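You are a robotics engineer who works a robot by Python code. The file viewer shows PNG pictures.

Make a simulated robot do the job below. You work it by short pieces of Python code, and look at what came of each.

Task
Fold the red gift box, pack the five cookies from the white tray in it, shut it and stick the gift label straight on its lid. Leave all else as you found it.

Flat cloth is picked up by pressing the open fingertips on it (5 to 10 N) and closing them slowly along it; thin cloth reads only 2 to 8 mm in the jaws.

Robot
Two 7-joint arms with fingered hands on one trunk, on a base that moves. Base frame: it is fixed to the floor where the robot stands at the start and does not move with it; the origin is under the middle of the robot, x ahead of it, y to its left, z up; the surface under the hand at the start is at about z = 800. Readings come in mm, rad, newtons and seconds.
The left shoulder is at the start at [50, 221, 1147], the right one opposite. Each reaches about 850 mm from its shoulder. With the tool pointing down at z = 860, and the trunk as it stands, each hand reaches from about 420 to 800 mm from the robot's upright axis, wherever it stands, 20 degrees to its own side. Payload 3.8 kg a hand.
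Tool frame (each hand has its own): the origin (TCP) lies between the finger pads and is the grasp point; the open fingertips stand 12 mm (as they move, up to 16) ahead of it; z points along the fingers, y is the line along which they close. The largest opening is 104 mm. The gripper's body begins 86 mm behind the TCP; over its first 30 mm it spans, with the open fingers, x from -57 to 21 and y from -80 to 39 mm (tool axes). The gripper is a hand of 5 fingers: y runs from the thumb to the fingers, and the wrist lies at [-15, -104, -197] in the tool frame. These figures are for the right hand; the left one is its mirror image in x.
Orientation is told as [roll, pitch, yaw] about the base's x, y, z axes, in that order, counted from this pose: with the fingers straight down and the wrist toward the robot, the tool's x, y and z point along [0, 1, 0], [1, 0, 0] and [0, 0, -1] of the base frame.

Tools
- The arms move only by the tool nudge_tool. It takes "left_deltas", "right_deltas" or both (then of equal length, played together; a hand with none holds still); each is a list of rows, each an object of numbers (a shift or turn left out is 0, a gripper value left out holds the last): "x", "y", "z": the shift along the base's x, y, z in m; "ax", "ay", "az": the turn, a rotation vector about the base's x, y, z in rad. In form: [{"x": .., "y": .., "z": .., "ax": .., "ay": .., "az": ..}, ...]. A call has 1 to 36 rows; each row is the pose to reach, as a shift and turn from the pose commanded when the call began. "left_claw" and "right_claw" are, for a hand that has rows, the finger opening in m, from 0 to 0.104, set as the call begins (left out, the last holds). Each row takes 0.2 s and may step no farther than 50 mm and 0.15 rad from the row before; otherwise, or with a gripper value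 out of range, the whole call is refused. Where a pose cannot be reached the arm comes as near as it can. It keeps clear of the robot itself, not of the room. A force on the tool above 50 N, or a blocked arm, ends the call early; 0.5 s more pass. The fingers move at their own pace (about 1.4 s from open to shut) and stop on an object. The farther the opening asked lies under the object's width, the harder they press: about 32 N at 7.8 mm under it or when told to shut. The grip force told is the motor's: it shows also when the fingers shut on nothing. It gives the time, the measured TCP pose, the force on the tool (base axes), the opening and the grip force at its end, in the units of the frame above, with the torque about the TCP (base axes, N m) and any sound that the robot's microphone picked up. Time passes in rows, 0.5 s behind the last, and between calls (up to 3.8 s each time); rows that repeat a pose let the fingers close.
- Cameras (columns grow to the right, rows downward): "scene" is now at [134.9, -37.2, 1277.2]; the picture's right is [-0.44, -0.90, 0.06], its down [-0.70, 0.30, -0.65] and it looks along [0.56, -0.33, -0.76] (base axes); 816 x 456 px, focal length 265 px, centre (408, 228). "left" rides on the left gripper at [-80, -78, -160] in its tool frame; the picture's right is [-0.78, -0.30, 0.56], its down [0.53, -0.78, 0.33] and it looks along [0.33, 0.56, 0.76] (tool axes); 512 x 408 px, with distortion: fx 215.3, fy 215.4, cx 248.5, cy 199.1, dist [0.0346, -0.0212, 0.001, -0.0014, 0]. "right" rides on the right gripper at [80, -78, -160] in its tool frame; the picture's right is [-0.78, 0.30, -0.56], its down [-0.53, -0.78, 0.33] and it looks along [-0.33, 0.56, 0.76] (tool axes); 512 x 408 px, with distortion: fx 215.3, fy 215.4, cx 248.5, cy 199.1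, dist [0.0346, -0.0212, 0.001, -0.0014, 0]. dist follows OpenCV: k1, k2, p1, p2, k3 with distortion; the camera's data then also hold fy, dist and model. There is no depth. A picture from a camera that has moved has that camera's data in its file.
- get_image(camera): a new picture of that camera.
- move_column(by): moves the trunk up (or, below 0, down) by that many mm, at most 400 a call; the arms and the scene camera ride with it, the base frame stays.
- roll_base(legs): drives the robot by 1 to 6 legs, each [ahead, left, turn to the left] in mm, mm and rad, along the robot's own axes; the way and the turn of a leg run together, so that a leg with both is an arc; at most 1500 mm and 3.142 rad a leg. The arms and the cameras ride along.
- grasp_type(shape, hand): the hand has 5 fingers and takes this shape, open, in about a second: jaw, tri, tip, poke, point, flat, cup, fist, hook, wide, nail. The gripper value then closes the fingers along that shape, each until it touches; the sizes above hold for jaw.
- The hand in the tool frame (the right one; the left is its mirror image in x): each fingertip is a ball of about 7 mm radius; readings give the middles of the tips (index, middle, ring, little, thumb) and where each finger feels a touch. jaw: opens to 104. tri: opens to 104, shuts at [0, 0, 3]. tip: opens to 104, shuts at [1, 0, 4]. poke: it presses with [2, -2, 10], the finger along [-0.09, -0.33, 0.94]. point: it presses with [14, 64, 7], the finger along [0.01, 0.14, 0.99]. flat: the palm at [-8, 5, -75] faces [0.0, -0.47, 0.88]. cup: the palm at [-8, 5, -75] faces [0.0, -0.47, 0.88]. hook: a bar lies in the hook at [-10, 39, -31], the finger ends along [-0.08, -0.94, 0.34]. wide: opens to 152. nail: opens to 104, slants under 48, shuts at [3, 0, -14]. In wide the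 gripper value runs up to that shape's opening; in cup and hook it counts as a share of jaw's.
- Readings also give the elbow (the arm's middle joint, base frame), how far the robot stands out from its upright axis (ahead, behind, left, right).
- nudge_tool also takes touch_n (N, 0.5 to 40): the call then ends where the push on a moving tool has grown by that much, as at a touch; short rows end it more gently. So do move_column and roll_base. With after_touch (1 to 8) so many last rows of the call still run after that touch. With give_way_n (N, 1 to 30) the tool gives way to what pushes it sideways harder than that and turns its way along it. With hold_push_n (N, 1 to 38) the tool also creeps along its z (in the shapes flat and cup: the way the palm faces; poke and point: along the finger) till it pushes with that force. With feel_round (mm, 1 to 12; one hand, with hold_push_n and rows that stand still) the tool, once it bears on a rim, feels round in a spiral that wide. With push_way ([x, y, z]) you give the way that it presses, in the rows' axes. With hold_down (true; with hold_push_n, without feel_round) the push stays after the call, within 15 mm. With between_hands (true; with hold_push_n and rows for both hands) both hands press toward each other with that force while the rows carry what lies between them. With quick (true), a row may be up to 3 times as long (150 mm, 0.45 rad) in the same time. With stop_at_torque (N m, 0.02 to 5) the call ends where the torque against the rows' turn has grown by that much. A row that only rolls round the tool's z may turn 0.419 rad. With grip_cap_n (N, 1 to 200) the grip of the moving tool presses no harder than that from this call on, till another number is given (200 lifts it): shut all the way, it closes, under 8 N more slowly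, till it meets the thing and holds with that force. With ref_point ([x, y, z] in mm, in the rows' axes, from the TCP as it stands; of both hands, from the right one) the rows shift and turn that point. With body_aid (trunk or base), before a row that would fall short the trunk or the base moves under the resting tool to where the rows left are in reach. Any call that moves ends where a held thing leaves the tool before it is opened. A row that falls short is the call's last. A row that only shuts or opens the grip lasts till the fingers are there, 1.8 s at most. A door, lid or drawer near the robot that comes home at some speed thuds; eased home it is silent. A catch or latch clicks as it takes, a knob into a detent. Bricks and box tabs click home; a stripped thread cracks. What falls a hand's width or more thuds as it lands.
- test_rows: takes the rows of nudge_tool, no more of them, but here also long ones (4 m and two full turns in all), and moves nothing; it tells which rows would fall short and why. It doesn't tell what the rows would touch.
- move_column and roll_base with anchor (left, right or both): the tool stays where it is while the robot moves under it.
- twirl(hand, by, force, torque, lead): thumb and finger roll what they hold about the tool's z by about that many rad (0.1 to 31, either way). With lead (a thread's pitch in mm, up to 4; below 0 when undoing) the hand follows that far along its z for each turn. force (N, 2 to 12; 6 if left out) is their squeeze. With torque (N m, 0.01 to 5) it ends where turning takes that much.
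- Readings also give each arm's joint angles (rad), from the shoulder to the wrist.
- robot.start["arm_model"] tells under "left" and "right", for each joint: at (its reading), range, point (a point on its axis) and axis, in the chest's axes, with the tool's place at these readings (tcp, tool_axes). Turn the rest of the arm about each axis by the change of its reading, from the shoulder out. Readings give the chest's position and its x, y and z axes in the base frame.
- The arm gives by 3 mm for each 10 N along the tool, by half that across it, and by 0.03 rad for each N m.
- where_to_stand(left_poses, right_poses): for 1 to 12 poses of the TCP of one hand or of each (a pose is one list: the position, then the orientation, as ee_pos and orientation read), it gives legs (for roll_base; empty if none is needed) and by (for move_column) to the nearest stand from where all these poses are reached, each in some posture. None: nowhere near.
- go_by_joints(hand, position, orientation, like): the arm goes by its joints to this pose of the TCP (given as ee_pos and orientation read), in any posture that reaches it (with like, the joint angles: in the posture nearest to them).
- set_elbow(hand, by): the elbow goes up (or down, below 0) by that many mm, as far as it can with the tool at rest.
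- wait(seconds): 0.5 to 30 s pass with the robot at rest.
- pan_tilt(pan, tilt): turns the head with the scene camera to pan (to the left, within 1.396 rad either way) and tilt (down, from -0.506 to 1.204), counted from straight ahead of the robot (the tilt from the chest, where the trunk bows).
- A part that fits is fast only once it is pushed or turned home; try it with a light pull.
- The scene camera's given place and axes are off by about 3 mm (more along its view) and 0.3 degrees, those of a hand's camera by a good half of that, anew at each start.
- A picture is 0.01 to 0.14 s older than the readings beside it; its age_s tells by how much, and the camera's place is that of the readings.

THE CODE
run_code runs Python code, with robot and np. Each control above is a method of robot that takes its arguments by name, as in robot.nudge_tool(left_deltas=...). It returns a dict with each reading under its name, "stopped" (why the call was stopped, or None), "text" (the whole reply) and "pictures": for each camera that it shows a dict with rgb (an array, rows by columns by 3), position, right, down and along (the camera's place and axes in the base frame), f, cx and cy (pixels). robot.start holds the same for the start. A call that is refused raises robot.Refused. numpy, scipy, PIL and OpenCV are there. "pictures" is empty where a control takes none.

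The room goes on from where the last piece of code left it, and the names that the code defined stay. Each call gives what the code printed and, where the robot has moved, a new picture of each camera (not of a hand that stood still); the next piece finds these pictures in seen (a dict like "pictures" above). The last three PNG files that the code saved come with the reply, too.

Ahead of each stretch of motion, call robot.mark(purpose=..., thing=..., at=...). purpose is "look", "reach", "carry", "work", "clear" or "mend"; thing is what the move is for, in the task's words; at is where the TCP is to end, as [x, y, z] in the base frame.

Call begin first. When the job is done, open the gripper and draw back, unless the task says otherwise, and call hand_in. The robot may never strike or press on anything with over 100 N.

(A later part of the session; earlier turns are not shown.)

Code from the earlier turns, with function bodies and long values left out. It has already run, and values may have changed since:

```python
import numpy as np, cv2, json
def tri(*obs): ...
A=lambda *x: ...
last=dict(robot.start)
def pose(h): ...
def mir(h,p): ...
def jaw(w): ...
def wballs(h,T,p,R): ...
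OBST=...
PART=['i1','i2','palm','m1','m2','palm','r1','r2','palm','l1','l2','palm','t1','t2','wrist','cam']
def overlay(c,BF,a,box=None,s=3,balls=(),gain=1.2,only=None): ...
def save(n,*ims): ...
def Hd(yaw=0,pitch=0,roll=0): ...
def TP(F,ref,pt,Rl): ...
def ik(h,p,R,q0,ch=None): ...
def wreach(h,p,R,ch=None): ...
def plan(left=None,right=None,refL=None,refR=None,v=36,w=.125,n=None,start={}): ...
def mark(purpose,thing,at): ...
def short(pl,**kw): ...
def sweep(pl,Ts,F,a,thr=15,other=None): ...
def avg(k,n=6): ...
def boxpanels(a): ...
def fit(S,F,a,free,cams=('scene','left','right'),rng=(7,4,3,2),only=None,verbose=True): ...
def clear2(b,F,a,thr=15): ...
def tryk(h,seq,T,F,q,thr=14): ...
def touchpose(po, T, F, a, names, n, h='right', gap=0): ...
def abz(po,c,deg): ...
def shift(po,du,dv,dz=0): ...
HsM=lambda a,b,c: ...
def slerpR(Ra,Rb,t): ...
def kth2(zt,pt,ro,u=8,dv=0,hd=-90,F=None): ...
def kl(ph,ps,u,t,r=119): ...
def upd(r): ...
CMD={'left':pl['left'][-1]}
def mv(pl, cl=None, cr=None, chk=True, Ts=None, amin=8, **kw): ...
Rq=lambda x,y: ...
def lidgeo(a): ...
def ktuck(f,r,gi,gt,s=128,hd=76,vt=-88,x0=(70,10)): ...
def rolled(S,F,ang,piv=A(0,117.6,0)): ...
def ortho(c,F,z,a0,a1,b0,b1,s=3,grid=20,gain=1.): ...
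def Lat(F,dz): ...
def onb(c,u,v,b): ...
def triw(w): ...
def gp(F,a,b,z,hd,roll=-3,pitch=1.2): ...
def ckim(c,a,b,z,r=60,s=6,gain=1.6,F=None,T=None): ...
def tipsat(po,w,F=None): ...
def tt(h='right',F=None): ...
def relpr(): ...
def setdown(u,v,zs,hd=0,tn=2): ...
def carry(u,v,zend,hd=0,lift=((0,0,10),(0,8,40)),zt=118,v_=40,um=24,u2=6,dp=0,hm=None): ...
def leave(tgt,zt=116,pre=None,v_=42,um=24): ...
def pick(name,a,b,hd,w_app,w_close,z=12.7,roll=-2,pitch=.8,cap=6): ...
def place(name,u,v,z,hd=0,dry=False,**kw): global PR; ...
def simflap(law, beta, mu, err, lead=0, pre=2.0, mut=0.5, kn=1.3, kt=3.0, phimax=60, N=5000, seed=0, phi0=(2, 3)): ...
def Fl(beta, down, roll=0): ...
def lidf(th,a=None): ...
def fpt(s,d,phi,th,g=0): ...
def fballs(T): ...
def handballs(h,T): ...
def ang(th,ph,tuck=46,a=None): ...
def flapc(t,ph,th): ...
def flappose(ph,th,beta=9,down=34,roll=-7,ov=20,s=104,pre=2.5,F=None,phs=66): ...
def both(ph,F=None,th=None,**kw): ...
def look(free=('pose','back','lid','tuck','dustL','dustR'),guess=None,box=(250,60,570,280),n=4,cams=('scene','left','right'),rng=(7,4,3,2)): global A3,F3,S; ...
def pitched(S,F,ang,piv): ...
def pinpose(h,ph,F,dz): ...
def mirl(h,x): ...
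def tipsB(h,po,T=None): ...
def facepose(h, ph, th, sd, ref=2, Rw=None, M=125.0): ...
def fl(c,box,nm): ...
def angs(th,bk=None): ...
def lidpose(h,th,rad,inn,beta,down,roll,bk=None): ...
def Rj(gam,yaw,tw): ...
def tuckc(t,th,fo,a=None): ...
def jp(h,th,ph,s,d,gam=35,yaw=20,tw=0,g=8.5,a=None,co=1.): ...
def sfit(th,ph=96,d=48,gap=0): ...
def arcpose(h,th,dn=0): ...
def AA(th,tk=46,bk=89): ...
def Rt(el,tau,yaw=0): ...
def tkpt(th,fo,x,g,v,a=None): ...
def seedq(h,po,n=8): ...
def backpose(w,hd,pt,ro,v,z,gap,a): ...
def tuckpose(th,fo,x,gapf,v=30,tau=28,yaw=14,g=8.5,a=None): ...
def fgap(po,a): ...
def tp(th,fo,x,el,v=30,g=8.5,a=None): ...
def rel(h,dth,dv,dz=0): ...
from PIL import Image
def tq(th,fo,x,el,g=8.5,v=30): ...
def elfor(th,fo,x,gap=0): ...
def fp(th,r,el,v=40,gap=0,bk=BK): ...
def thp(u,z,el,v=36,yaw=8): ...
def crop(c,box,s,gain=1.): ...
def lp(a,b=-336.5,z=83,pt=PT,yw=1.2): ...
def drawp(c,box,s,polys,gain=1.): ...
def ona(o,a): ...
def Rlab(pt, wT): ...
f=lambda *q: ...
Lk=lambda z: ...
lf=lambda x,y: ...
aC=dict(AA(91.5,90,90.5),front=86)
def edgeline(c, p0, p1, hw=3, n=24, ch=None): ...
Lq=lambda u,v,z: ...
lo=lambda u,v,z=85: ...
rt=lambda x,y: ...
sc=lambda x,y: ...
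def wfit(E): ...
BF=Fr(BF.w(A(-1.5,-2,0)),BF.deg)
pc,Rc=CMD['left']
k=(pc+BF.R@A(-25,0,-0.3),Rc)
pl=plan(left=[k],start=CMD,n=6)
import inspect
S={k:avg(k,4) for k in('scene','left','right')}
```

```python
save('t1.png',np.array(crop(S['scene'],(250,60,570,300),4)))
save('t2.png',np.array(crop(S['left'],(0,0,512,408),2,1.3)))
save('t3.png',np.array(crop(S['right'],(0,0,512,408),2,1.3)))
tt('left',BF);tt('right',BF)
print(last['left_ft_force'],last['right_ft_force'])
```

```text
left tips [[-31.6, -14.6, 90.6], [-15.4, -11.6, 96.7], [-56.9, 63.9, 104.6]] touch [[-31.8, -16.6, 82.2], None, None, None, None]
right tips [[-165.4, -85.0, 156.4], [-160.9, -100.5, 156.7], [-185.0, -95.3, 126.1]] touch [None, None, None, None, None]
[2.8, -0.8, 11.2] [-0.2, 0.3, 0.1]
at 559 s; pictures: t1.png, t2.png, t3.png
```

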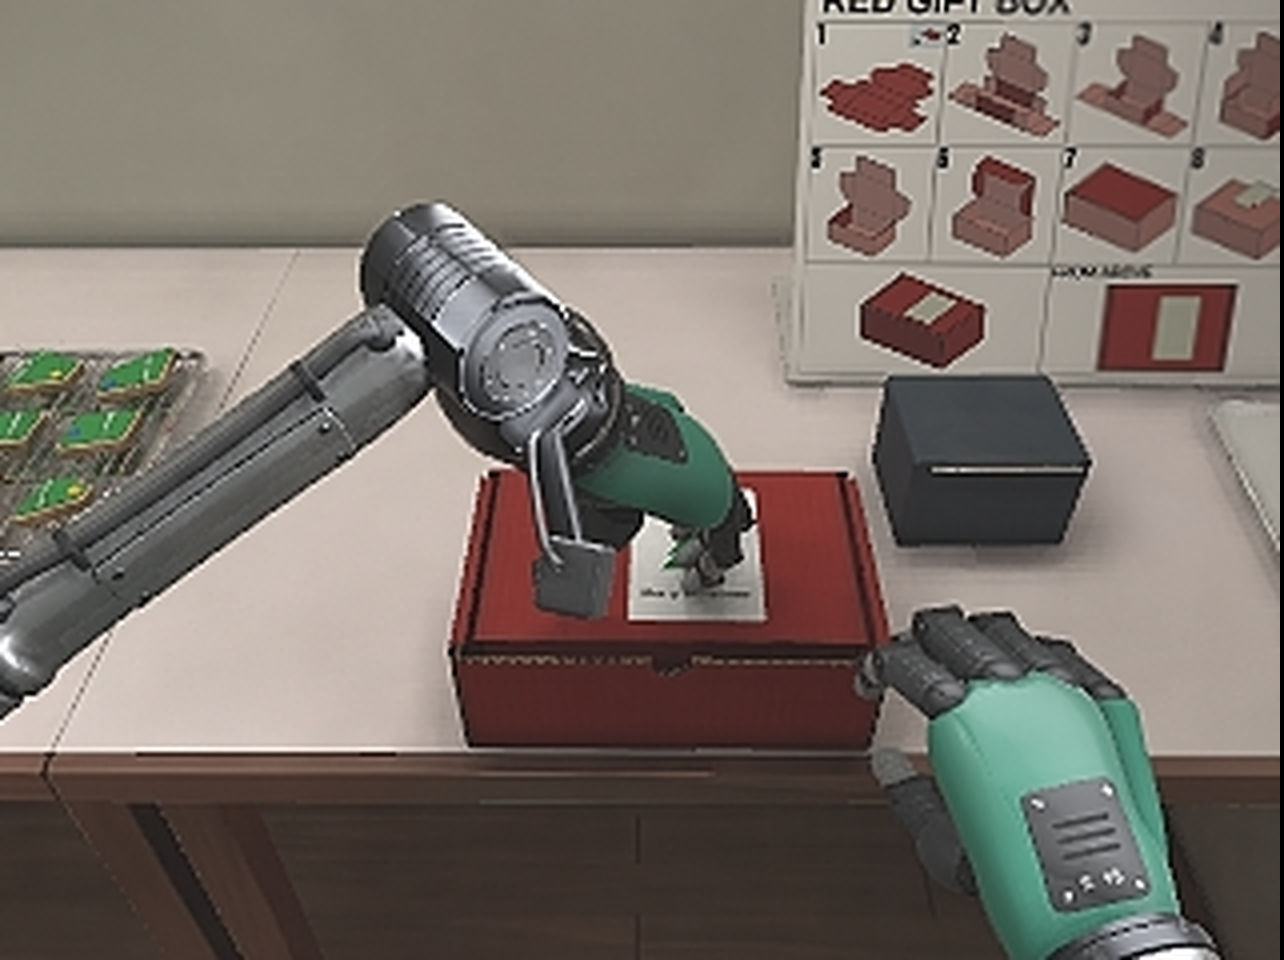

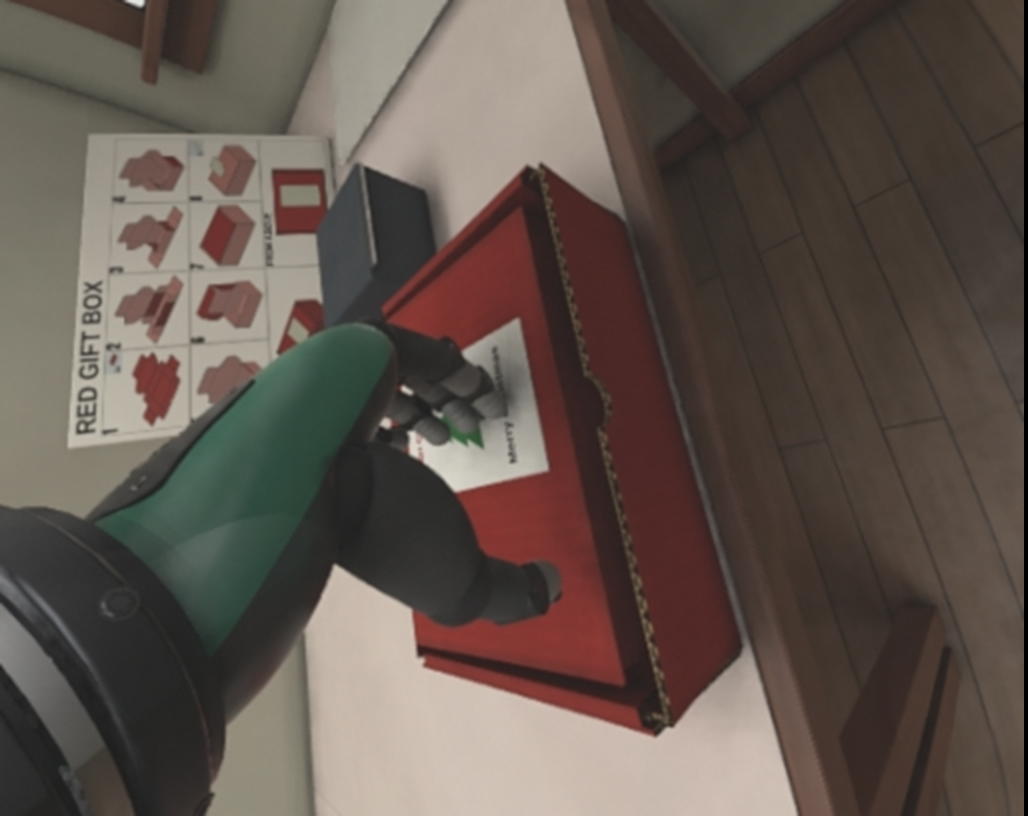

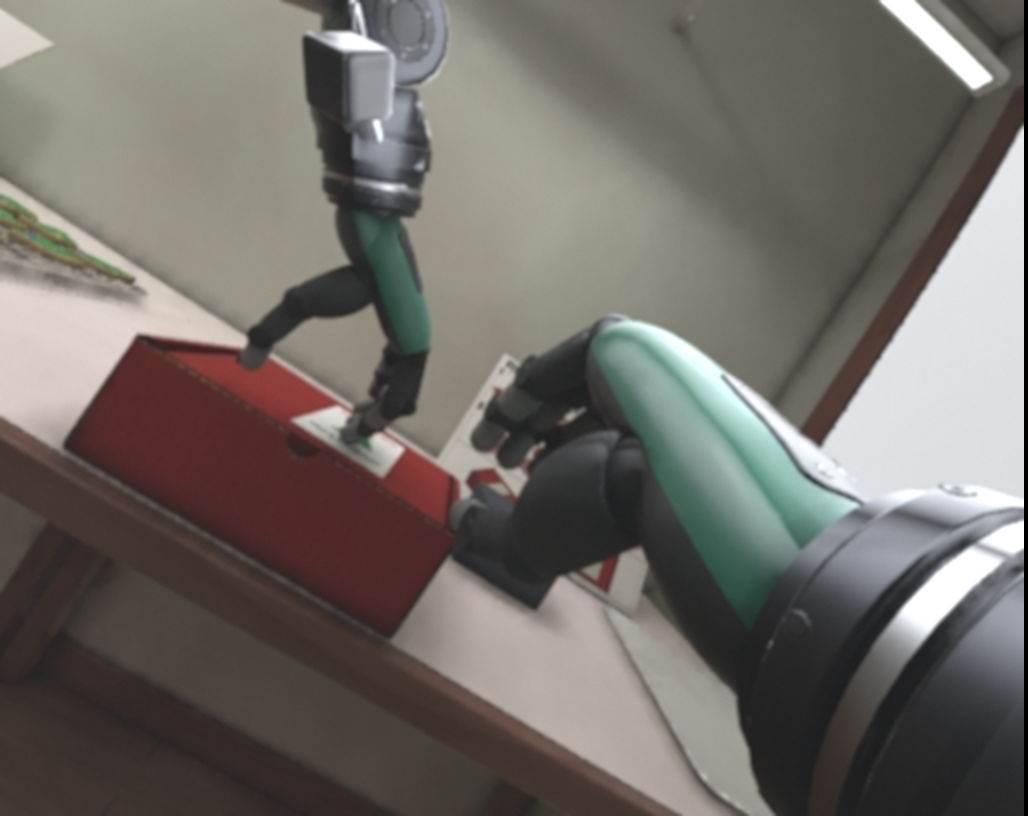

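```python
aN=dict(aC,back=83,lid=98.5,front=86.5)
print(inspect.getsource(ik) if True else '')
qL=np.array(last['left_joints']) if 'left_joints' in last else None
print([k for k in last.keys()])
```

```text
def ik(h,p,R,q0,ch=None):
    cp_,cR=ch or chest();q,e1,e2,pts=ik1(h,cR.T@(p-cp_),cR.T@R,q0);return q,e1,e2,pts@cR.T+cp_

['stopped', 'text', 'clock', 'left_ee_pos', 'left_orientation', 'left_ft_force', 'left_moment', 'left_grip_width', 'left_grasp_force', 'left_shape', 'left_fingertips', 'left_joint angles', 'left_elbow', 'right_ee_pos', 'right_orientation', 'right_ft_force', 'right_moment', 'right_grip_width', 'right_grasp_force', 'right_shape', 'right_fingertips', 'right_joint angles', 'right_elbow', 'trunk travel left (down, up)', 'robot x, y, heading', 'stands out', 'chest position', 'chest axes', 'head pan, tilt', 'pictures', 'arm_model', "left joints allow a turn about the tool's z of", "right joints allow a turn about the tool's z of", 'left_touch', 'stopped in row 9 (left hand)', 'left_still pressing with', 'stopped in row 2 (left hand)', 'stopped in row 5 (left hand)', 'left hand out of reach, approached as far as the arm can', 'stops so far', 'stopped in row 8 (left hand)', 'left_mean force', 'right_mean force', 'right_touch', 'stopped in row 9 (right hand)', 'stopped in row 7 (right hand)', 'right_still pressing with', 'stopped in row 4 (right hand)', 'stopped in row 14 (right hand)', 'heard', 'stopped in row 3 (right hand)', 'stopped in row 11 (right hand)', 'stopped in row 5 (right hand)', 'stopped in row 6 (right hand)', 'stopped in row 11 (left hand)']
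at 559 s; pictures: none, as the robot has not moved
```

```python
qL=np.array(last['left_joint angles']);qR=np.array(last['right_joint angles'])
OBST.pop('label',None)
T68=jaw(68)
for hd in(-87.5,-80,-72):
  for pt,ro in((3,20),(-5,20),(0,25),(3,12),(10,25)):
    for v in(-45,):
        po=backpose(68,hd,pt,ro,v,66,0,aN)
        tp=BF.l(po[0]+(po[1]@mir('left',T68).T).T) if False else np.array([BF.l(po[0]+po[1]@mir('left',t)) for t in T68])
        print(hd,pt,ro,v,'idx',tp[0].round(),'mid',tp[1].round(),'th',tp[4].round(),end=' ')
        tryk('left',[('',po,aN)],T68,BF,qL,thr=8)
```

```text
-87.5 3 20 -45 idx [105. -45.  66.] mid [121. -44.  71.] th [108.  38.  65.]  [ 1.4 -0.1 -0.5  0.3  1.1 -1.  -1.6] e 17 0.04 mg 0.28 wr 645 elb [-210.   70.  290.] {'back:i2': 0, 'back:t2': 2, 'lid:i2': 0, 'lid:t2': 2}
-87.5 -5 20 -45 idx [105. -45.  66.] mid [121. -44.  71.] th [104.  38.  76.]  [ 1.4 -0.2 -0.7  0.3  1.1 -1.  -1.4] e 15 0.03 mg 0.25 wr 643 elb [-210.   60.  300.] {'back:i2': 0, 'back:t2': 3, 'lid:i2': 0, 'lid:t2': 3}
-87.5 0 25 -45 idx [107. -45.  66.] mid [123. -44.  73.] th [108.  38.  69.]  [ 1.4 -0.1 -0.7  0.3  1.2 -1.  -1.6] e 7 0.01 mg 0.28 wr 631 elb [-210.   70.  290.] {'back:i1': 7, 'back:i2': 0, 'back:t2': 3, 'lid:i1': 7, 'lid:i2': 0, 'lid:t2': 3}
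-87.5 3 12 -45 idx [101. -45.  66.] mid [117. -44.  69.] th [104.  38.  64.]  [ 1.4 -0.1 -0.6  0.3  1.2 -1.1 -1.5] e 30 0.07 mg 0.29 wr 666 elb [-210.   80.  290.] {'back:i2': 0, 'back:t2': 1, 'lid:i2': 0, 'lid:t2': 1}
-87.5 10 25 -45 idx [107. -45.  66.] mid [123. -44.  73.] th [115.  37.  56.]  [ 1.3 -0.1 -0.4  0.3  1.2 -1.  -1.8] e 13 0.03 mg 0.29 wr 639 elb [-210.   80.  280.] {'back:i2': 0, 'back:t2': 2, 'lid:i2': 0, 'lid:t2': 2}
-80 3 20 -45 idx [113. -45.  66.] mid [129. -42.  71.] th [106.  38.  65.]  [ 1.4 -0.1 -0.6  0.3  1.1 -1.  -1.4] e 11 0.02 mg 0.27 wr 636 elb [-210.   70.  290.] {'back:t2': 0, 'lid:t2': 0}
-80 -5 20 -45 idx [112. -45.  66.] mid [127. -42.  71.] th [100.  37.  76.]  [ 1.4 -0.2 -0.7  0.3  1.  -1.  -1.3] e 11 0.02 mg 0.24 wr 637 elb [-210.   60.  300.] {'back:i2': 7, 'back:t2': 0, 'lid:i2': 7, 'lid:t2': 0}
-80 0 25 -45 idx [115. -45.  66.] mid [130. -42.  73.] th [105.  38.  69.]  [ 1.4 -0.1 -0.9  0.3  1.3 -0.9 -1.4] e 1 0.0 mg 0.28 wr 624 elb [-210.   70.  300.] {'back:i2': 8, 'back:t2': 0, 'lid:i2': 8, 'lid:t2': 0}
-80 3 12 -45 idx [111. -45.  66.] mid [127. -42.  69.] th [103.  38.  64.]  [ 1.4 -0.1 -0.6  0.3  1.1 -1.1 -1.4] e 25 0.05 mg 0.28 wr 657 elb [-210.   70.  290.] {'back:t2': 0, 'lid:t2': 0}
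-80 10 25 -45 idx [117. -45.  66.] mid [133. -42.  73.] th [114.  38.  56.]  [ 1.4 -0.1 -0.6  0.3  1.3 -0.9 -1.6] e 6 0.01 mg 0.29 wr 629 elb [-210.   80.  280.] {'back:t2': 0, 'lid:t2': 0}
-72 3 20 -45 idx [125. -45.  66.] mid [140. -40.  71.] th [106.  36.  65.]  [ 1.4 -0.1 -0.7  0.3  1.1 -0.9 -1.2] e 7 0.01 mg 0.27 wr 631 elb [-210.   70.  290.] {'back:t2': 0, 'lid:t2': 0}
-72 -5 20 -45 idx [123. -45.  66.] mid [138. -40.  71.] th [100.  34.  76.]  [ 1.4 -0.2 -0.8  0.3  1.  -0.9 -1.1] e 10 0.02 mg 0.23 wr 636 elb [-210.   50.  300.] {'back:t2': 0, 'lid:t2': 0}
-72 0 25 -45 idx [126. -45.  66.] mid [141. -40.  73.] th [105.  35.  69.]  [ 1.4 -0.1 -0.9  0.4  1.1 -0.8 -1.2] e 0 0.0 mg 0.27 wr 621 elb [-210.   60.  290.] {'back:t2': 0, 'lid:t2': 0}
-72 3 12 -45 idx [122. -45.  66.] mid [138. -40.  69.] th [103.  36.  64.]  [ 1.4 -0.1 -0.6  0.3  1.  -1.  -1.2] e 21 0.04 mg 0.27 wr 651 elb [-210.   70.  290.] {'back:t2': 0, 'lid:t2': 0}
-72 10 25 -45 idx [129. -45.  66.] mid [144. -40.  73.] th [115.  36.  56.]  [ 1.4 -0.1 -0.8  0.3  1.3 -0.8 -1.4] e 0 0.0 mg 0.29 wr 622 elb [-210.   80.  280.] {'back:t2': 0, 'lid:t2': 0}
at 559 s; pictures: none, as the robot has not moved
```

```python
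print(PART)
print(handballs('left',T68).round(0)[:30])
for hd in(-87.5,-84):
  for pt,ro in((3,20),(0,25),(0,30),(-3,30)):
    for v,z in((-10,68),(5,68)):
        po=backpose(68,hd,pt,ro,v,z,0,aN)
        tp=np.array([BF.l(po[0]+po[1]@mir('left',t)) for t in T68])
        print(hd,pt,ro,v,'idx',tp[0].round(),'mid',tp[1].round(),'th',tp[4].round(),end=' ')
        tryk('left',[('',po,aN)],T68,BF,qL,thr=8)
```

```text
['i1', 'i2', 'palm', 'm1', 'm2', 'palm', 'r1', 'r2', 'palm', 'l1', 'l2', 'palm', 't1', 't2', 'wrist', 'cam']
[[ -10.   33.  -81.   10.    0.]
 [ -10.   35.  -75.   10.    0.]
 [  -9.   38.  -68.   10.    0.]
 [  -9.   40.  -62.   10.    0.]
 [  -9.   42.  -55.    9.    0.]
 [  -8.   44.  -49.    9.    0.]
 [  -8.   47.  -42.    9.    0.]
 [  -8.   49.  -36.    9.    0.]
 [  -8.   49.  -36.    8.    1.]
 [  -7.   47.  -28.    8.    1.]
 [  -7.   46.  -20.    8.    1.]
 [  -7.   44.  -12.    8.    1.]
 [  -6.   43.   -4.    7.    1.]
 [  -6.   41.    3.    7.    1.]
 [ -10.   33.  -81.   12.    2.]
 [  -9.   27.  -84.   12.    2.]
 [  -9.   21.  -87.   12.    2.]
 [  -8.   15.  -90.   13.    2.]
 [  -7.    9.  -93.   13.    2.]
 [  -7.    3.  -96.   13.    2.]
 [  -6.   -3.  -99.   13.    2.]
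 [  -6.   -9. -102.   14.    2.]
 [  -5.  -15. -105.   14.    2.]
 [  -4.  -21. -108.   14.    2.]
 [  -4.  -27. -111.   14.    2.]
 [  -3.  -33. -114.   15.    2.]
 [  -2.  -39. -117.   15.    2.]
 [  -2.  -45. -120.   15.    2.]
 [  10.   36.  -84.   10.    3.]
 [  10.   39.  -77.   10.    3.]]
-87.5 3 20 -10 idx [103. -10.  68.] mid [119.  -9.  73.] th [106.  73.  67.]  [ 1.4 -0.1 -0.5  0.3  1.1 -1.1 -1.6] e 11 0.02 mg 0.29 wr 637 elb [-210.   90.  290.] {'back:i2': 0, 'back:t2': 1, 'lid:i2': 0, 'lid:t2': 1}
-87.5 3 20 5 idx [103.   5.  68.] mid [119.   6.  73.] th [106.  88.  67.]  [ 1.4 -0.  -0.5  0.3  1.2 -1.1 -1.6] e 10 0.02 mg 0.29 wr 635 elb [-210.  100.  290.] {'back:i2': 0, 'back:t2': 1, 'lid:i2': 0, 'lid:t2': 1}
-87.5 0 25 -10 idx [106. -10.  68.] mid [121.  -9.  75.] th [107.  73.  71.]  [ 1.4 -0.1 -0.8  0.3  1.4 -1.  -1.6] e 1 0.0 mg 0.29 wr 623 elb [-210.   90.  300.] {'back:i2': 0, 'back:t2': 3, 'lid:i2': 0, 'lid:t2': 3}
-87.5 0 25 5 idx [106.   5.  68.] mid [121.   6.  75.] th [107.  88.  71.]  [ 1.4 -0.  -0.8  0.4  1.4 -1.  -1.6] e 0 0.0 mg 0.34 wr 620 elb [-210.  100.  290.] {'back:i2': 0, 'back:t2': 3, 'lid:i2': 0, 'lid:t2': 3}
-87.5 0 30 -10 idx [108. -10.  68.] mid [123.  -9.  76.] th [109.  73.  72.]  [ 1.3  0.1 -0.9  0.6  1.3 -0.9 -1.5] e 0 0.0 mg 0.46 wr 610 elb [-210.  120.  270.] {'back:i1': 8, 'back:i2': 0, 'back:t2': 3, 'lid:i1': 8, 'lid:i2': 0, 'lid:t2': 3}
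-87.5 0 30 5 idx [108.   5.  68.] mid [123.   6.  76.] th [109.  88.  72.]  [ 1.3  0.1 -0.9  0.6  1.3 -0.9 -1.5] e 0 0.0 mg 0.5 wr 608 elb [-210.  130.  260.] {'back:i1': 8, 'back:i2': 0, 'back:t2': 3, 'lid:i1': 8, 'lid:i2': 0, 'lid:t2': 3}
-87.5 -3 30 -10 idx [108. -10.  68.] mid [123.  -9.  76.] th [107.  73.  76.]  [ 1.3  0.1 -0.9  0.6  1.2 -0.9 -1.4] e 0 0.0 mg 0.46 wr 608 elb [-210.  120.  270.] {'back:i1': 7, 'back:i2': 0, 'back:t2': 3, 'lid:i1': 7, 'lid:i2': 0, 'lid:t2': 3}
-87.5 -3 30 5 idx [108.   5.  68.] mid [123.   6.  76.] th [107.  88.  76.]  [ 1.3  0.1 -0.9  0.7  1.3 -1.  -1.4] e 0 0.0 mg 0.5 wr 606 elb [-210.  130.  260.] {'back:i1': 7, 'back:i2': 0, 'back:t2': 3, 'lid:i1': 7, 'lid:i2': 0, 'lid:t2': 3}
-84 3 20 -10 idx [107. -10.  68.] mid [123.  -8.  73.] th [105.  73.  67.]  [ 1.4 -0.1 -0.6  0.3  1.2 -1.1 -1.5] e 8 0.02 mg 0.29 wr 632 elb [-210.   90.  290.] {'back:i2': 3, 'back:t2': 0, 'lid:i2': 3, 'lid:t2': 0}
-84 3 20 5 idx [107.   5.  68.] mid [123.   7.  73.] th [105.  88.  67.]  [ 1.4 -0.  -0.6  0.3  1.2 -1.1 -1.6] e 6 0.01 mg 0.29 wr 630 elb [-210.  100.  290.] {'back:i2': 3, 'back:t2': 0, 'lid:i2': 3, 'lid:t2': 0}
-84 0 25 -10 idx [107. -10.  68.] mid [123.  -8.  75.] th [104.  73.  71.]  [ 1.4  0.  -0.8  0.5  1.3 -1.  -1.4] e 0 0.0 mg 0.41 wr 617 elb [-210.  100.  280.] {'back:i2': 2, 'back:t2': 0, 'lid:i2': 2, 'lid:t2': 0}
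-84 0 25 5 idx [107.   5.  68.] mid [123.   7.  75.] th [104.  88.  71.]  [ 1.4  0.  -0.8  0.5  1.3 -1.  -1.4] e 0 0.0 mg 0.45 wr 614 elb [-210.  120.  280.] {'back:i2': 2, 'back:t2': 0, 'lid:i2': 2, 'lid:t2': 0}
-84 0 30 -10 idx [110. -10.  68.] mid [125.  -8.  76.] th [106.  73.  72.]  [ 1.3  0.1 -0.9  0.7  1.2 -0.9 -1.4] e 0 0.0 mg 0.49 wr 605 elb [-220.  130.  260.] {'back:i1': 8, 'back:i2': 2, 'back:t2': 0, 'lid:i1': 8, 'lid:i2': 2, 'lid:t2': 0}
-84 0 30 5 idx [110.   5.  68.] mid [125.   7.  76.] th [106.  88.  72.]  [ 1.3  0.1 -0.9  0.7  1.3 -0.9 -1.4] e 0 0.0 mg 0.53 wr 602 elb [-220.  140.  260.] {'back:i1': 8, 'back:i2': 2, 'back:t2': 0, 'lid:i1': 8, 'lid:i2': 2, 'lid:t2': 0}
-84 -3 30 -10 idx [109. -10.  68.] mid [124.  -8.  76.] th [103.  73.  76.]  [ 1.3  0.1 -0.9  0.7  1.2 -0.9 -1.3] e 0 0.0 mg 0.49 wr 603 elb [-210.  130.  260.] {'back:i1': 7, 'back:i2': 2, 'back:t2': 0, 'lid:i1': 7, 'lid:i2': 2, 'lid:t2': 0}
-84 -3 30 5 idx [109.   5.  68.] mid [124.   7.  76.] th [103.  88.  76.]  [ 1.3  0.1 -0.9  0.7  1.2 -0.9 -1.3] e 0 0.0 mg 0.52 wr 600 elb [-220.  140.  260.] {'back:i1': 7, 'back:i2': 2, 'back:t2': 0, 'lid:i1': 7, 'lid:i2': 2, 'lid:t2': 0}
at 559 s; pictures: none, as the robot has not moved
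```

```python
TR=jaw(22)
def frontpose(hd,pt,v,z,gap,a,ro=0):
    po=TP(BF,TR[1],A(-120,v,z),Hd(hd,pt,ro));return touchpose(po,TR,BF,a,['front'],A(-1,0,0),h='right',gap=gap)
for hd in(0,4,8,14):
  for pt in(66,55):
    po=frontpose(hd,pt,4,61,0,aN)
    tp=np.array([BF.l(po[0]+po[1]@t) for t in TR])
    print(hd,pt,tp[[0,1,2,4]].round().tolist(),end=' ')
    tryk('right',[('',po,aN)],TR,BF,qR,thr=10)
print(OBST)
```

```text
0 66 [[-90.0, 21.0, 61.0], [-90.0, 4.0, 61.0], [-93.0, -12.0, 64.0], [-106.0, 15.0, 28.0]]  [ 0.1  0.2 -0.8  1.7  1.4  0.9 -1.3] e 0 0.0 mg 0.58 wr 457 elb [-470. -350.   70.] {'front:i2': 0, 'front:m2': 0, 'front:r2': 3}
0 55 [[-90.0, 21.0, 61.0], [-90.0, 4.0, 61.0], [-92.0, -12.0, 64.0], [-112.0, 15.0, 31.0]]  [ 0.1  0.2 -0.8  1.8  1.8  0.8 -1.7] e 0 0.0 mg 0.58 wr 426 elb [-470. -350.   70.] {'front:i2': 0, 'front:m2': 0, 'front:r2': 3}
4 66 [[-91.0, 21.0, 61.0], [-90.0, 4.0, 61.0], [-92.0, -12.0, 64.0], [-107.0, 14.0, 28.0]]  [ 0.1  0.2 -0.8  1.7  1.4  0.8 -1.3] e 0 0.0 mg 0.63 wr 450 elb [-470. -360.   70.] {'front:i2': 1, 'front:m2': 0, 'front:r2': 2}
4 55 [[-91.0, 21.0, 61.0], [-90.0, 4.0, 61.0], [-91.0, -12.0, 64.0], [-113.0, 13.0, 31.0]]  [ 0.1  0.2 -0.8  1.9  1.8  0.8 -1.7] e 0 0.0 mg 0.63 wr 418 elb [-470. -360.   70.] {'front:i2': 1, 'front:m2': 0, 'front:r2': 1}
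8 66 [[-92.0, 21.0, 61.0], [-90.0, 4.0, 61.0], [-91.0, -13.0, 64.0], [-107.0, 13.0, 28.0]]  [ 0.1  0.3 -0.8  1.7  1.4  0.7 -1.3] e 0 0.0 mg 0.67 wr 445 elb [-470. -380.   70.] {'front:i2': 3, 'front:m2': 0, 'front:r2': 1}
8 55 [[-92.0, 21.0, 61.0], [-90.0, 4.0, 61.0], [-90.0, -12.0, 64.0], [-113.0, 12.0, 31.0]]  [ 0.1  0.3 -0.8  1.9  1.8  0.7 -1.7] e 0 0.0 mg 0.62 wr 412 elb [-470. -380.   70.] {'front:i2': 3, 'front:m2': 0, 'front:r2': 0, 'front:l2': 8}
14 66 [[-95.0, 20.0, 61.0], [-91.0, 4.0, 61.0], [-90.0, -13.0, 64.0], [-109.0, 11.0, 28.0]]  [ 0.1  0.3 -0.8  1.8  1.3  0.6 -1.2] e 0 0.0 mg 0.74 wr 438 elb [-470. -400.   70.] {'front:i2': 5, 'front:m2': 1, 'front:r2': 0, 'front:l2': 8}
14 55 [[-96.0, 20.0, 61.0], [-91.0, 4.0, 61.0], [-90.0, -12.0, 64.0], [-115.0, 9.0, 31.0]]  [ 0.1  0.4 -0.7  1.9  1.9  0.6 -1.7] e 0 0.0 mg 0.59 wr 405 elb [-470. -400.   80.] {'front:i2': 6, 'front:m2': 1, 'front:r2': 0, 'front:l2': 6}
{'disp': (array([ 179., -403.,    0.]), array([ 305., -278.,   78.])), 'rack': (array([128., 270.,   0.]), array([430., 750.,  32.])), 'card': (array([ 400., -610.,    0.]), array([ 620., -200.,  275.])), 'table': (array([   0., -830.,  -40.]), array([ 660., 1500.,    0.])), 'rwall': (array([-900., -900., -800.]), array([ 700., -826.,  900.])), 'sill': (array([-900., -900.,  175.]), array([ 560., -770.,  212.])), 'apron': (array([-900., -900.,  135.]), array([ 540., -800.,  180.]))}
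at 559 s; pictures: none, as the robot has not moved
```

```python
RF=lambda gap:frontpose(2,66,-6,61,gap,aN)
pl=plan(left=[Lq(-32,-15,104),Lq(-24,-14,112)],right=[RF(22),RF(5)],v=30,start=CMD)
print(short(pl));print(sweep(pl,{'left':T68,'right':TR},BF,aN,thr=12))
```

```text
N=7 every row is in reach
{'l:lid': (0, 'i2', 0), 'hands': (74, 'i2', 'm2', 6), 'r:front': (6, 'm2', 6)}
at 559 s; pictures: scene
```

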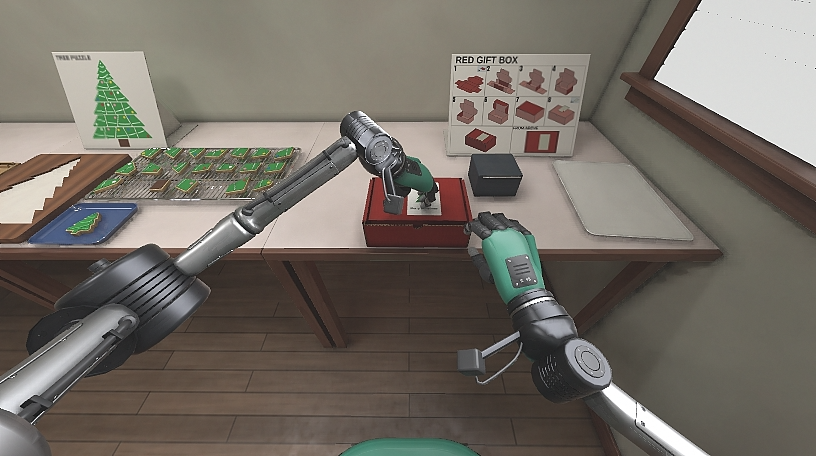

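```python
mark('mend','red gift box: square its back wall',pl['right'][-1][0])
r=mv(pl,Ts={'left':T68,'right':TR})
tt('left',BF);tt('right',BF)
look(free=('pose','back','lid','front'),guess=aN,box=(330,140,510,270))
```

```text
stopped: None t 561.4
  left B [-34.   26.1 123. ] F [0.7 0.1 0.3] M [-0.02  0.    0.01] w 68.1 g 0.1 q [ 1.2  0.4 -1.   1.5  0.9 -1.3 -0.4]
  right B [-105.     4.    44.9] F [-1.  -0.8  0. ] M [0.01 0.03 0.01] w 22.4 g 0.0 q [ 0.1  0.2 -0.8  1.7  1.4  0.8 -1.3]
  > left joints allow a turn about the tool's z of: [1.396, -2.443]
  > right joints allow a turn about the tool's z of: [0.873, -1.571]
  > stops so far: 1
  off right [ 1.2 -0.6 -1.3] 0.2
left tips [[-23.0, -14.3, 110.3], [-7.8, -8.5, 116.8], [-48.7, 67.0, 126.7]] touch [None, None, None, None, None]
right tips [[-94.7, 9.6, 60.0], [-93.5, -6.5, 60.4], [-109.8, 3.7, 26.1]] touch [None, None, None, None, None]
fit: table [  78.2 -114.1    0.5] yaw -1.12 {'back': '85.4±0.4', 'lid': '94.2±0.6', 'front': '88.8±0.5'} {'scene': 292, 'left': 235, 'right': 36} med 0.42
at 561 s; pictures: scene, right, left, t1.png, t2.png
```

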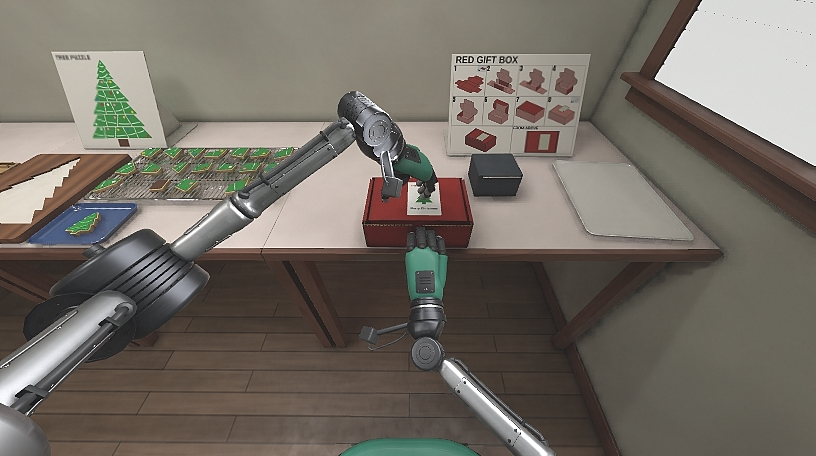

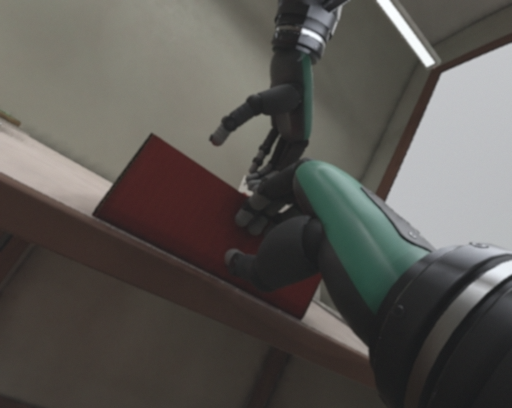

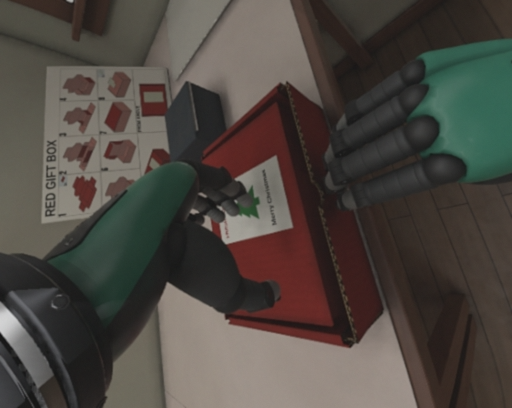

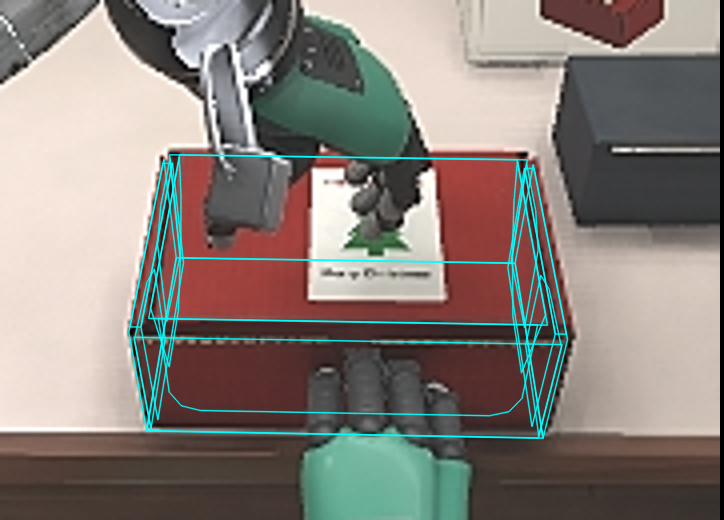

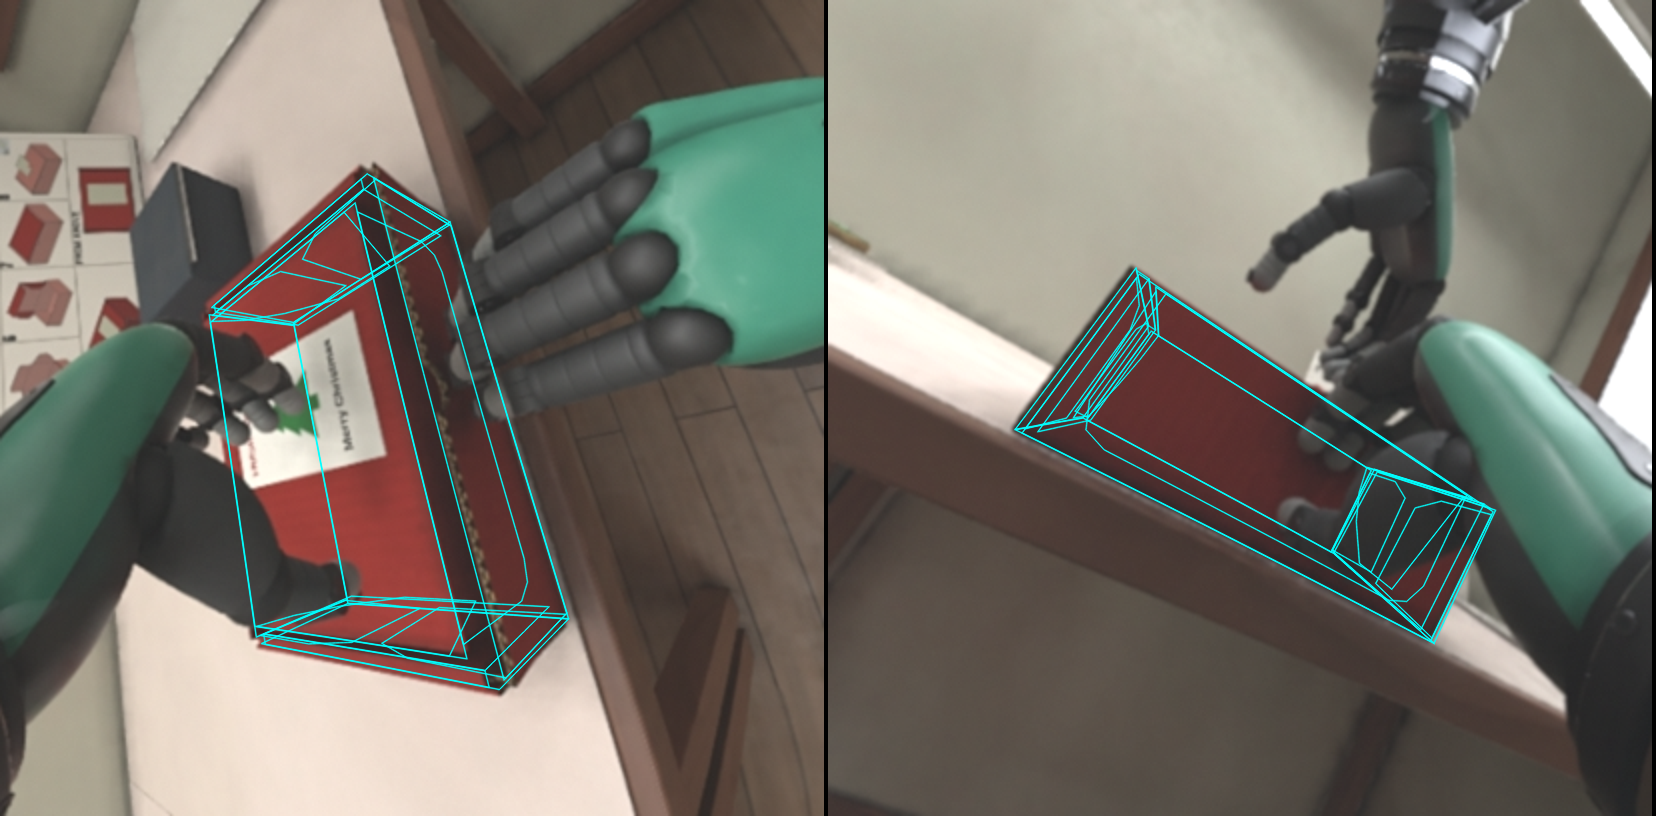

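```python
LB=lambda gap,z=70:backpose(68,-88,0,29,2,z,gap,aN)
def up(po,dz,du=0): return (po[0]+BF.R@A(du,0,dz),po[1])
pl=plan(left=[up(LB(7),44,-50),up(LB(7),34,-6),LB(7)],v=34,start=CMD)
print(short(pl));print(sweep(pl,{'left':T68},BF,aN,thr=14))
for po in pl['left']: print(BF.l(po[0]+po[1]@mir('left',T68[0])).round(),BF.l(po[0]+po[1]@mir('left',T68[4])).round(),round(wreach('left',*po)))
tryk('left',[('',LB(0),aN)],T68,BF,qL,thr=8)
```

```text
N=7 every row is in reach
{'hands': (82, 'i2', 'm2', 0), 'l:back': (8, 'i2', 6), 'l:lid': (8, 'i2', 6)}
[-13. -11. 113.] [-34.  69. 125.] 494
[ 13.  -5. 114.] [ -0.  76. 123.] 514
[ 40.  -1. 114.] [ 34.  82. 120.] 538
[ 67.   2. 114.] [ 69.  85. 118.] 566
[103.   2. 108.] [104.  85. 111.] 602
[113.   2.  87.] [115.  85.  91.] 615
[115.   2.  70.] [116.  85.  74.] 619
 [ 1.3  0.1 -0.9  0.6  1.3 -1.  -1.5] e 0 0.0 mg 0.48 wr 610 elb [-210.  130.  270.] {'back:i2': 0, 'back:t2': 3, 'lid:i2': 0, 'lid:t2': 3}
at 561 s; pictures: scene
```

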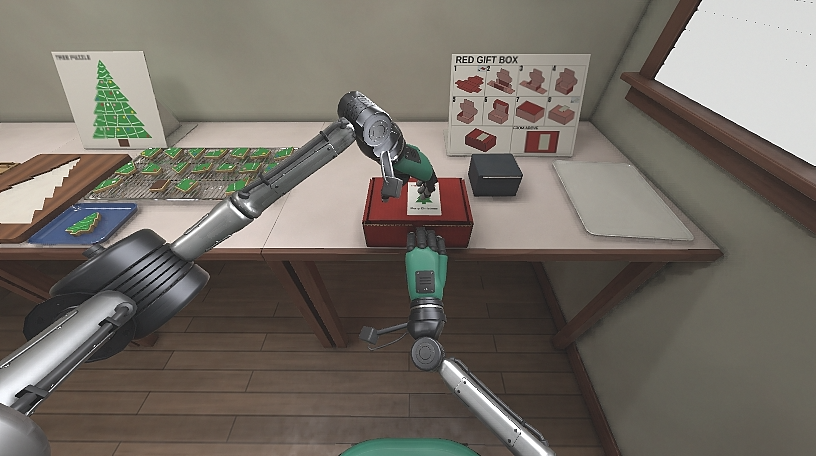

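```python
pR=pose('right');RB=(pR[0]+BF.R@A(5.5,0,1),CMD['right'][1])
pl=plan(left=[up(LB(7),44,-50),up(LB(7),34,-6),LB(7)],right=[RB],v=28,start=CMD)
mark('mend','red gift box: square its back wall',pl['left'][-1][0])
r=mv(pl,Ts={'left':T68,'right':TR})
tt('left',BF);tt('right',BF)
S={k:avg(k,3) for k in('scene','left','right')}
save('t1.png',overlay(S['scene'],BF,None,(330,130,510,270),5),overlay(S['left'],BF,None,(60,0,512,408),2,gain=1.5))
```

```text
stopped: None t 563.7
  left B [116.6  44.4  75. ] F [ 0.8 -0.2 -0.6] M [ 0.03 -0.02  0.  ] w 68.1 g 0.1 q [ 1.4  0.  -0.8  0.5  1.3 -1.  -1.6]
  right B [-98.    2.6  46.2] F [-0.9  0.2 -0.1] M [ 0.02 -0.02 -0.01] w 22.8 g 0.0 q [ 0.1  0.2 -0.8  1.7  1.4  0.8 -1.3]
  > right_touch: [-, [-15.7, 24.3, 7.8], -, -, -]
  > left joints allow a turn about the tool's z of: [0.0, -2.443]
  > right joints allow a turn about the tool's z of: [0.873, -1.571]
  > stops so far: 1
  off left [-0.2  1.3 -0.8] 1.1
  off right [ 1.5 -1.4  0.3] 0.2
left tips [[114.9, 1.4, 67.2], [130.0, 2.7, 76.0], [116.2, 88.0, 73.3]] touch [None, None, None, None, None]
right tips [[-87.6, 8.8, 60.5], [-86.5, -7.9, 61.7], [-102.8, 2.3, 27.4]] touch [None, [-80.4, -12.5, 65.2], None, None, None]
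at 564 s; pictures: scene, right, left, t1.png
```

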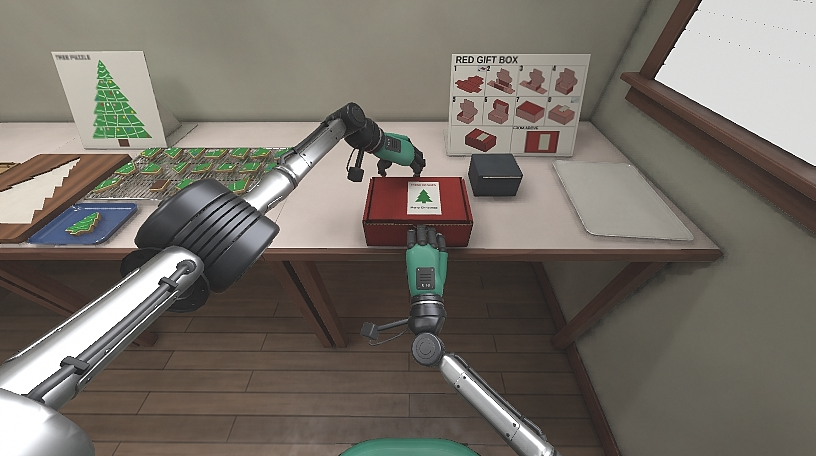

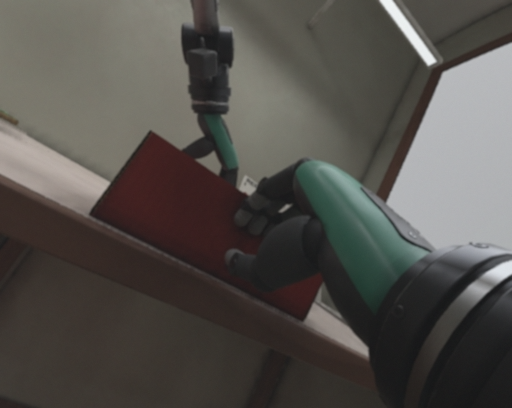

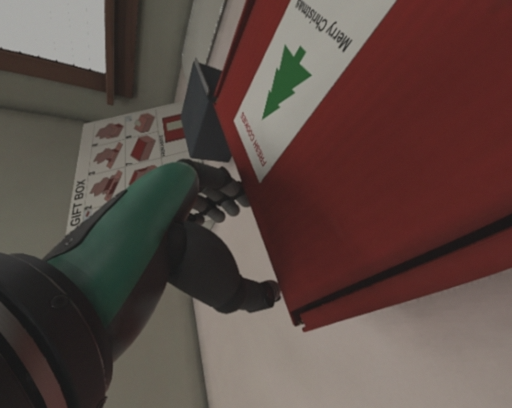

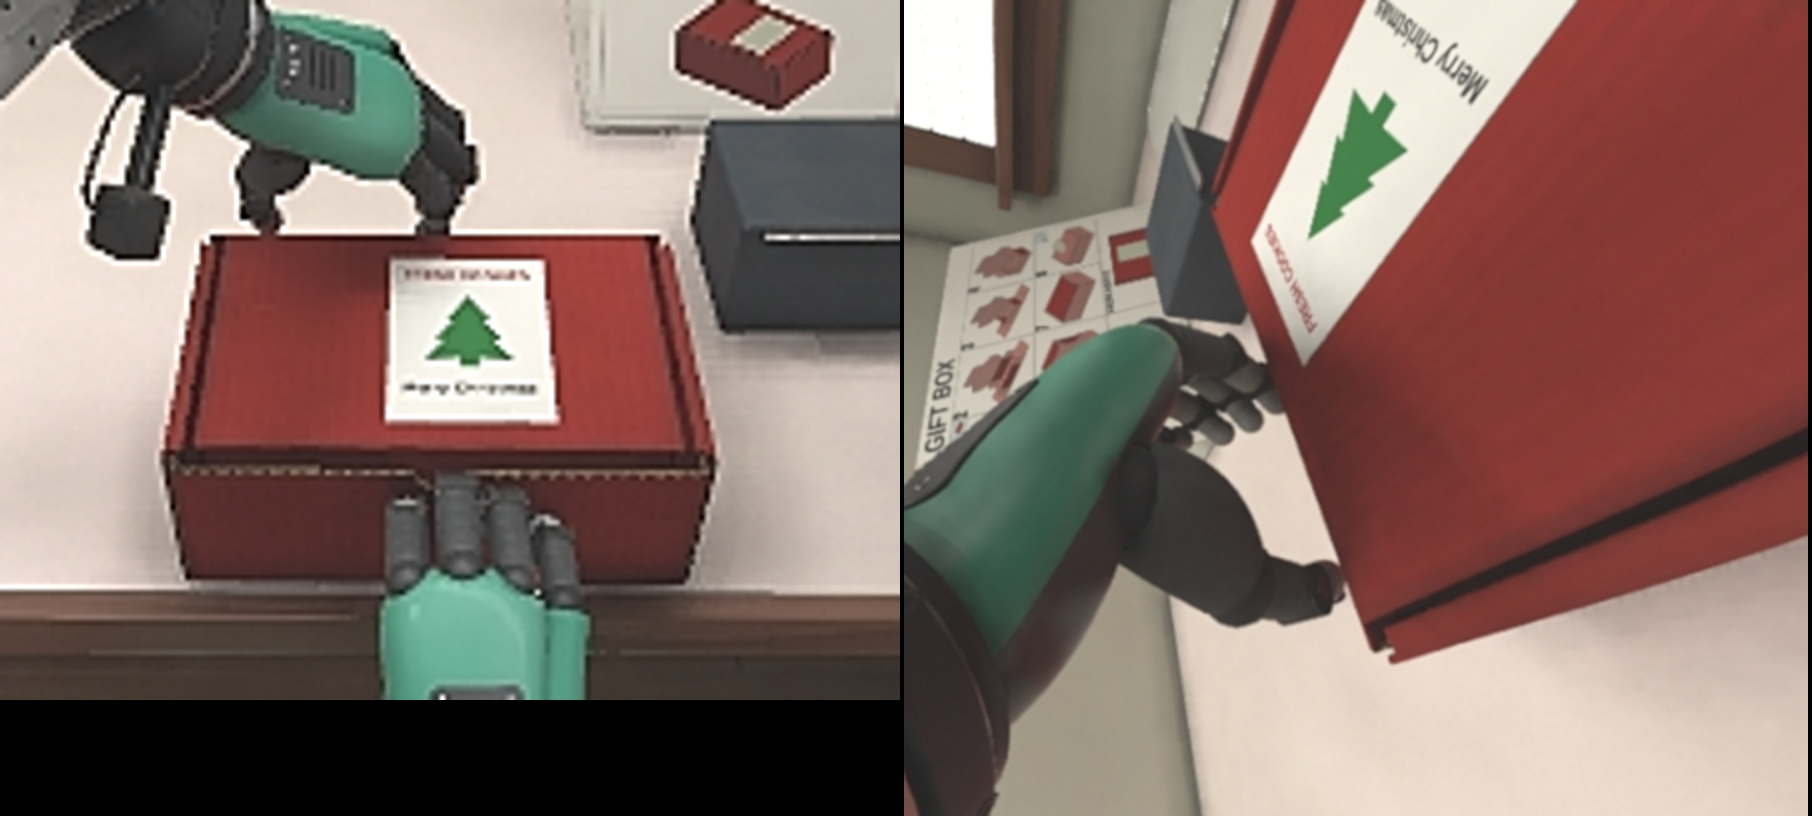

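```python
p0,R_=CMD['left']
pl={'left':[(p0+BF.R@A(-d,0,1.0*min(1,d/6)),R_) for d in np.linspace(3,20,6)]}
mark('mend','red gift box: push its back wall upright',pl['left'][-1][0])
r=mv(pl,chk=False,touch_n=7)
tt('left',BF);tt('right',BF);print(last['right_ft_force'],last.get('heard') if 'heard' in r else '')
S={k:avg(k,3) for k in('scene','left','right')}
save('t1.png',overlay(S['scene'],BF,None,(330,130,510,270),5),overlay(S['left'],BF,None,(60,0,512,408),2,gain=1.5))
```

```text
stopped: None t 565.4
  left B [96.5 44.4 77.8] F [4.3 0.3 2.2] M [-0.11  0.06  0.21] w 70.0 g 0.0 q [ 1.3  0.1 -0.8  0.8  1.2 -1.  -1.4]
  > left_touch: [[-12.2, 46.1, -15.8], -, -, -, -]
  > right_touch: [[3.0, 17.7, 12.2], [-8.9, 22.8, 9.0], -, -, -]
  > left joints allow a turn about the tool's z of: [0.175, -2.793]
  > stops so far: 1
  off left [-0.1 -0.   1.8] 0.7
left tips [[96.0, 1.9, 71.2], [110.4, 2.8, 79.0], [95.7, 88.0, 75.9]] touch [[80.4, -2.6, 85.0], None, None, None, None]
right tips [[-89.4, 9.4, 59.9], [-89.0, -6.7, 60.1], [-105.4, 3.6, 27.0]] touch [[-82.4, 7.6, 57.0], [-82.8, -4.4, 62.9], None, None, None]
[-4.5, 1.3, 0.7]
at 565 s; pictures: scene, left, t1.png
```

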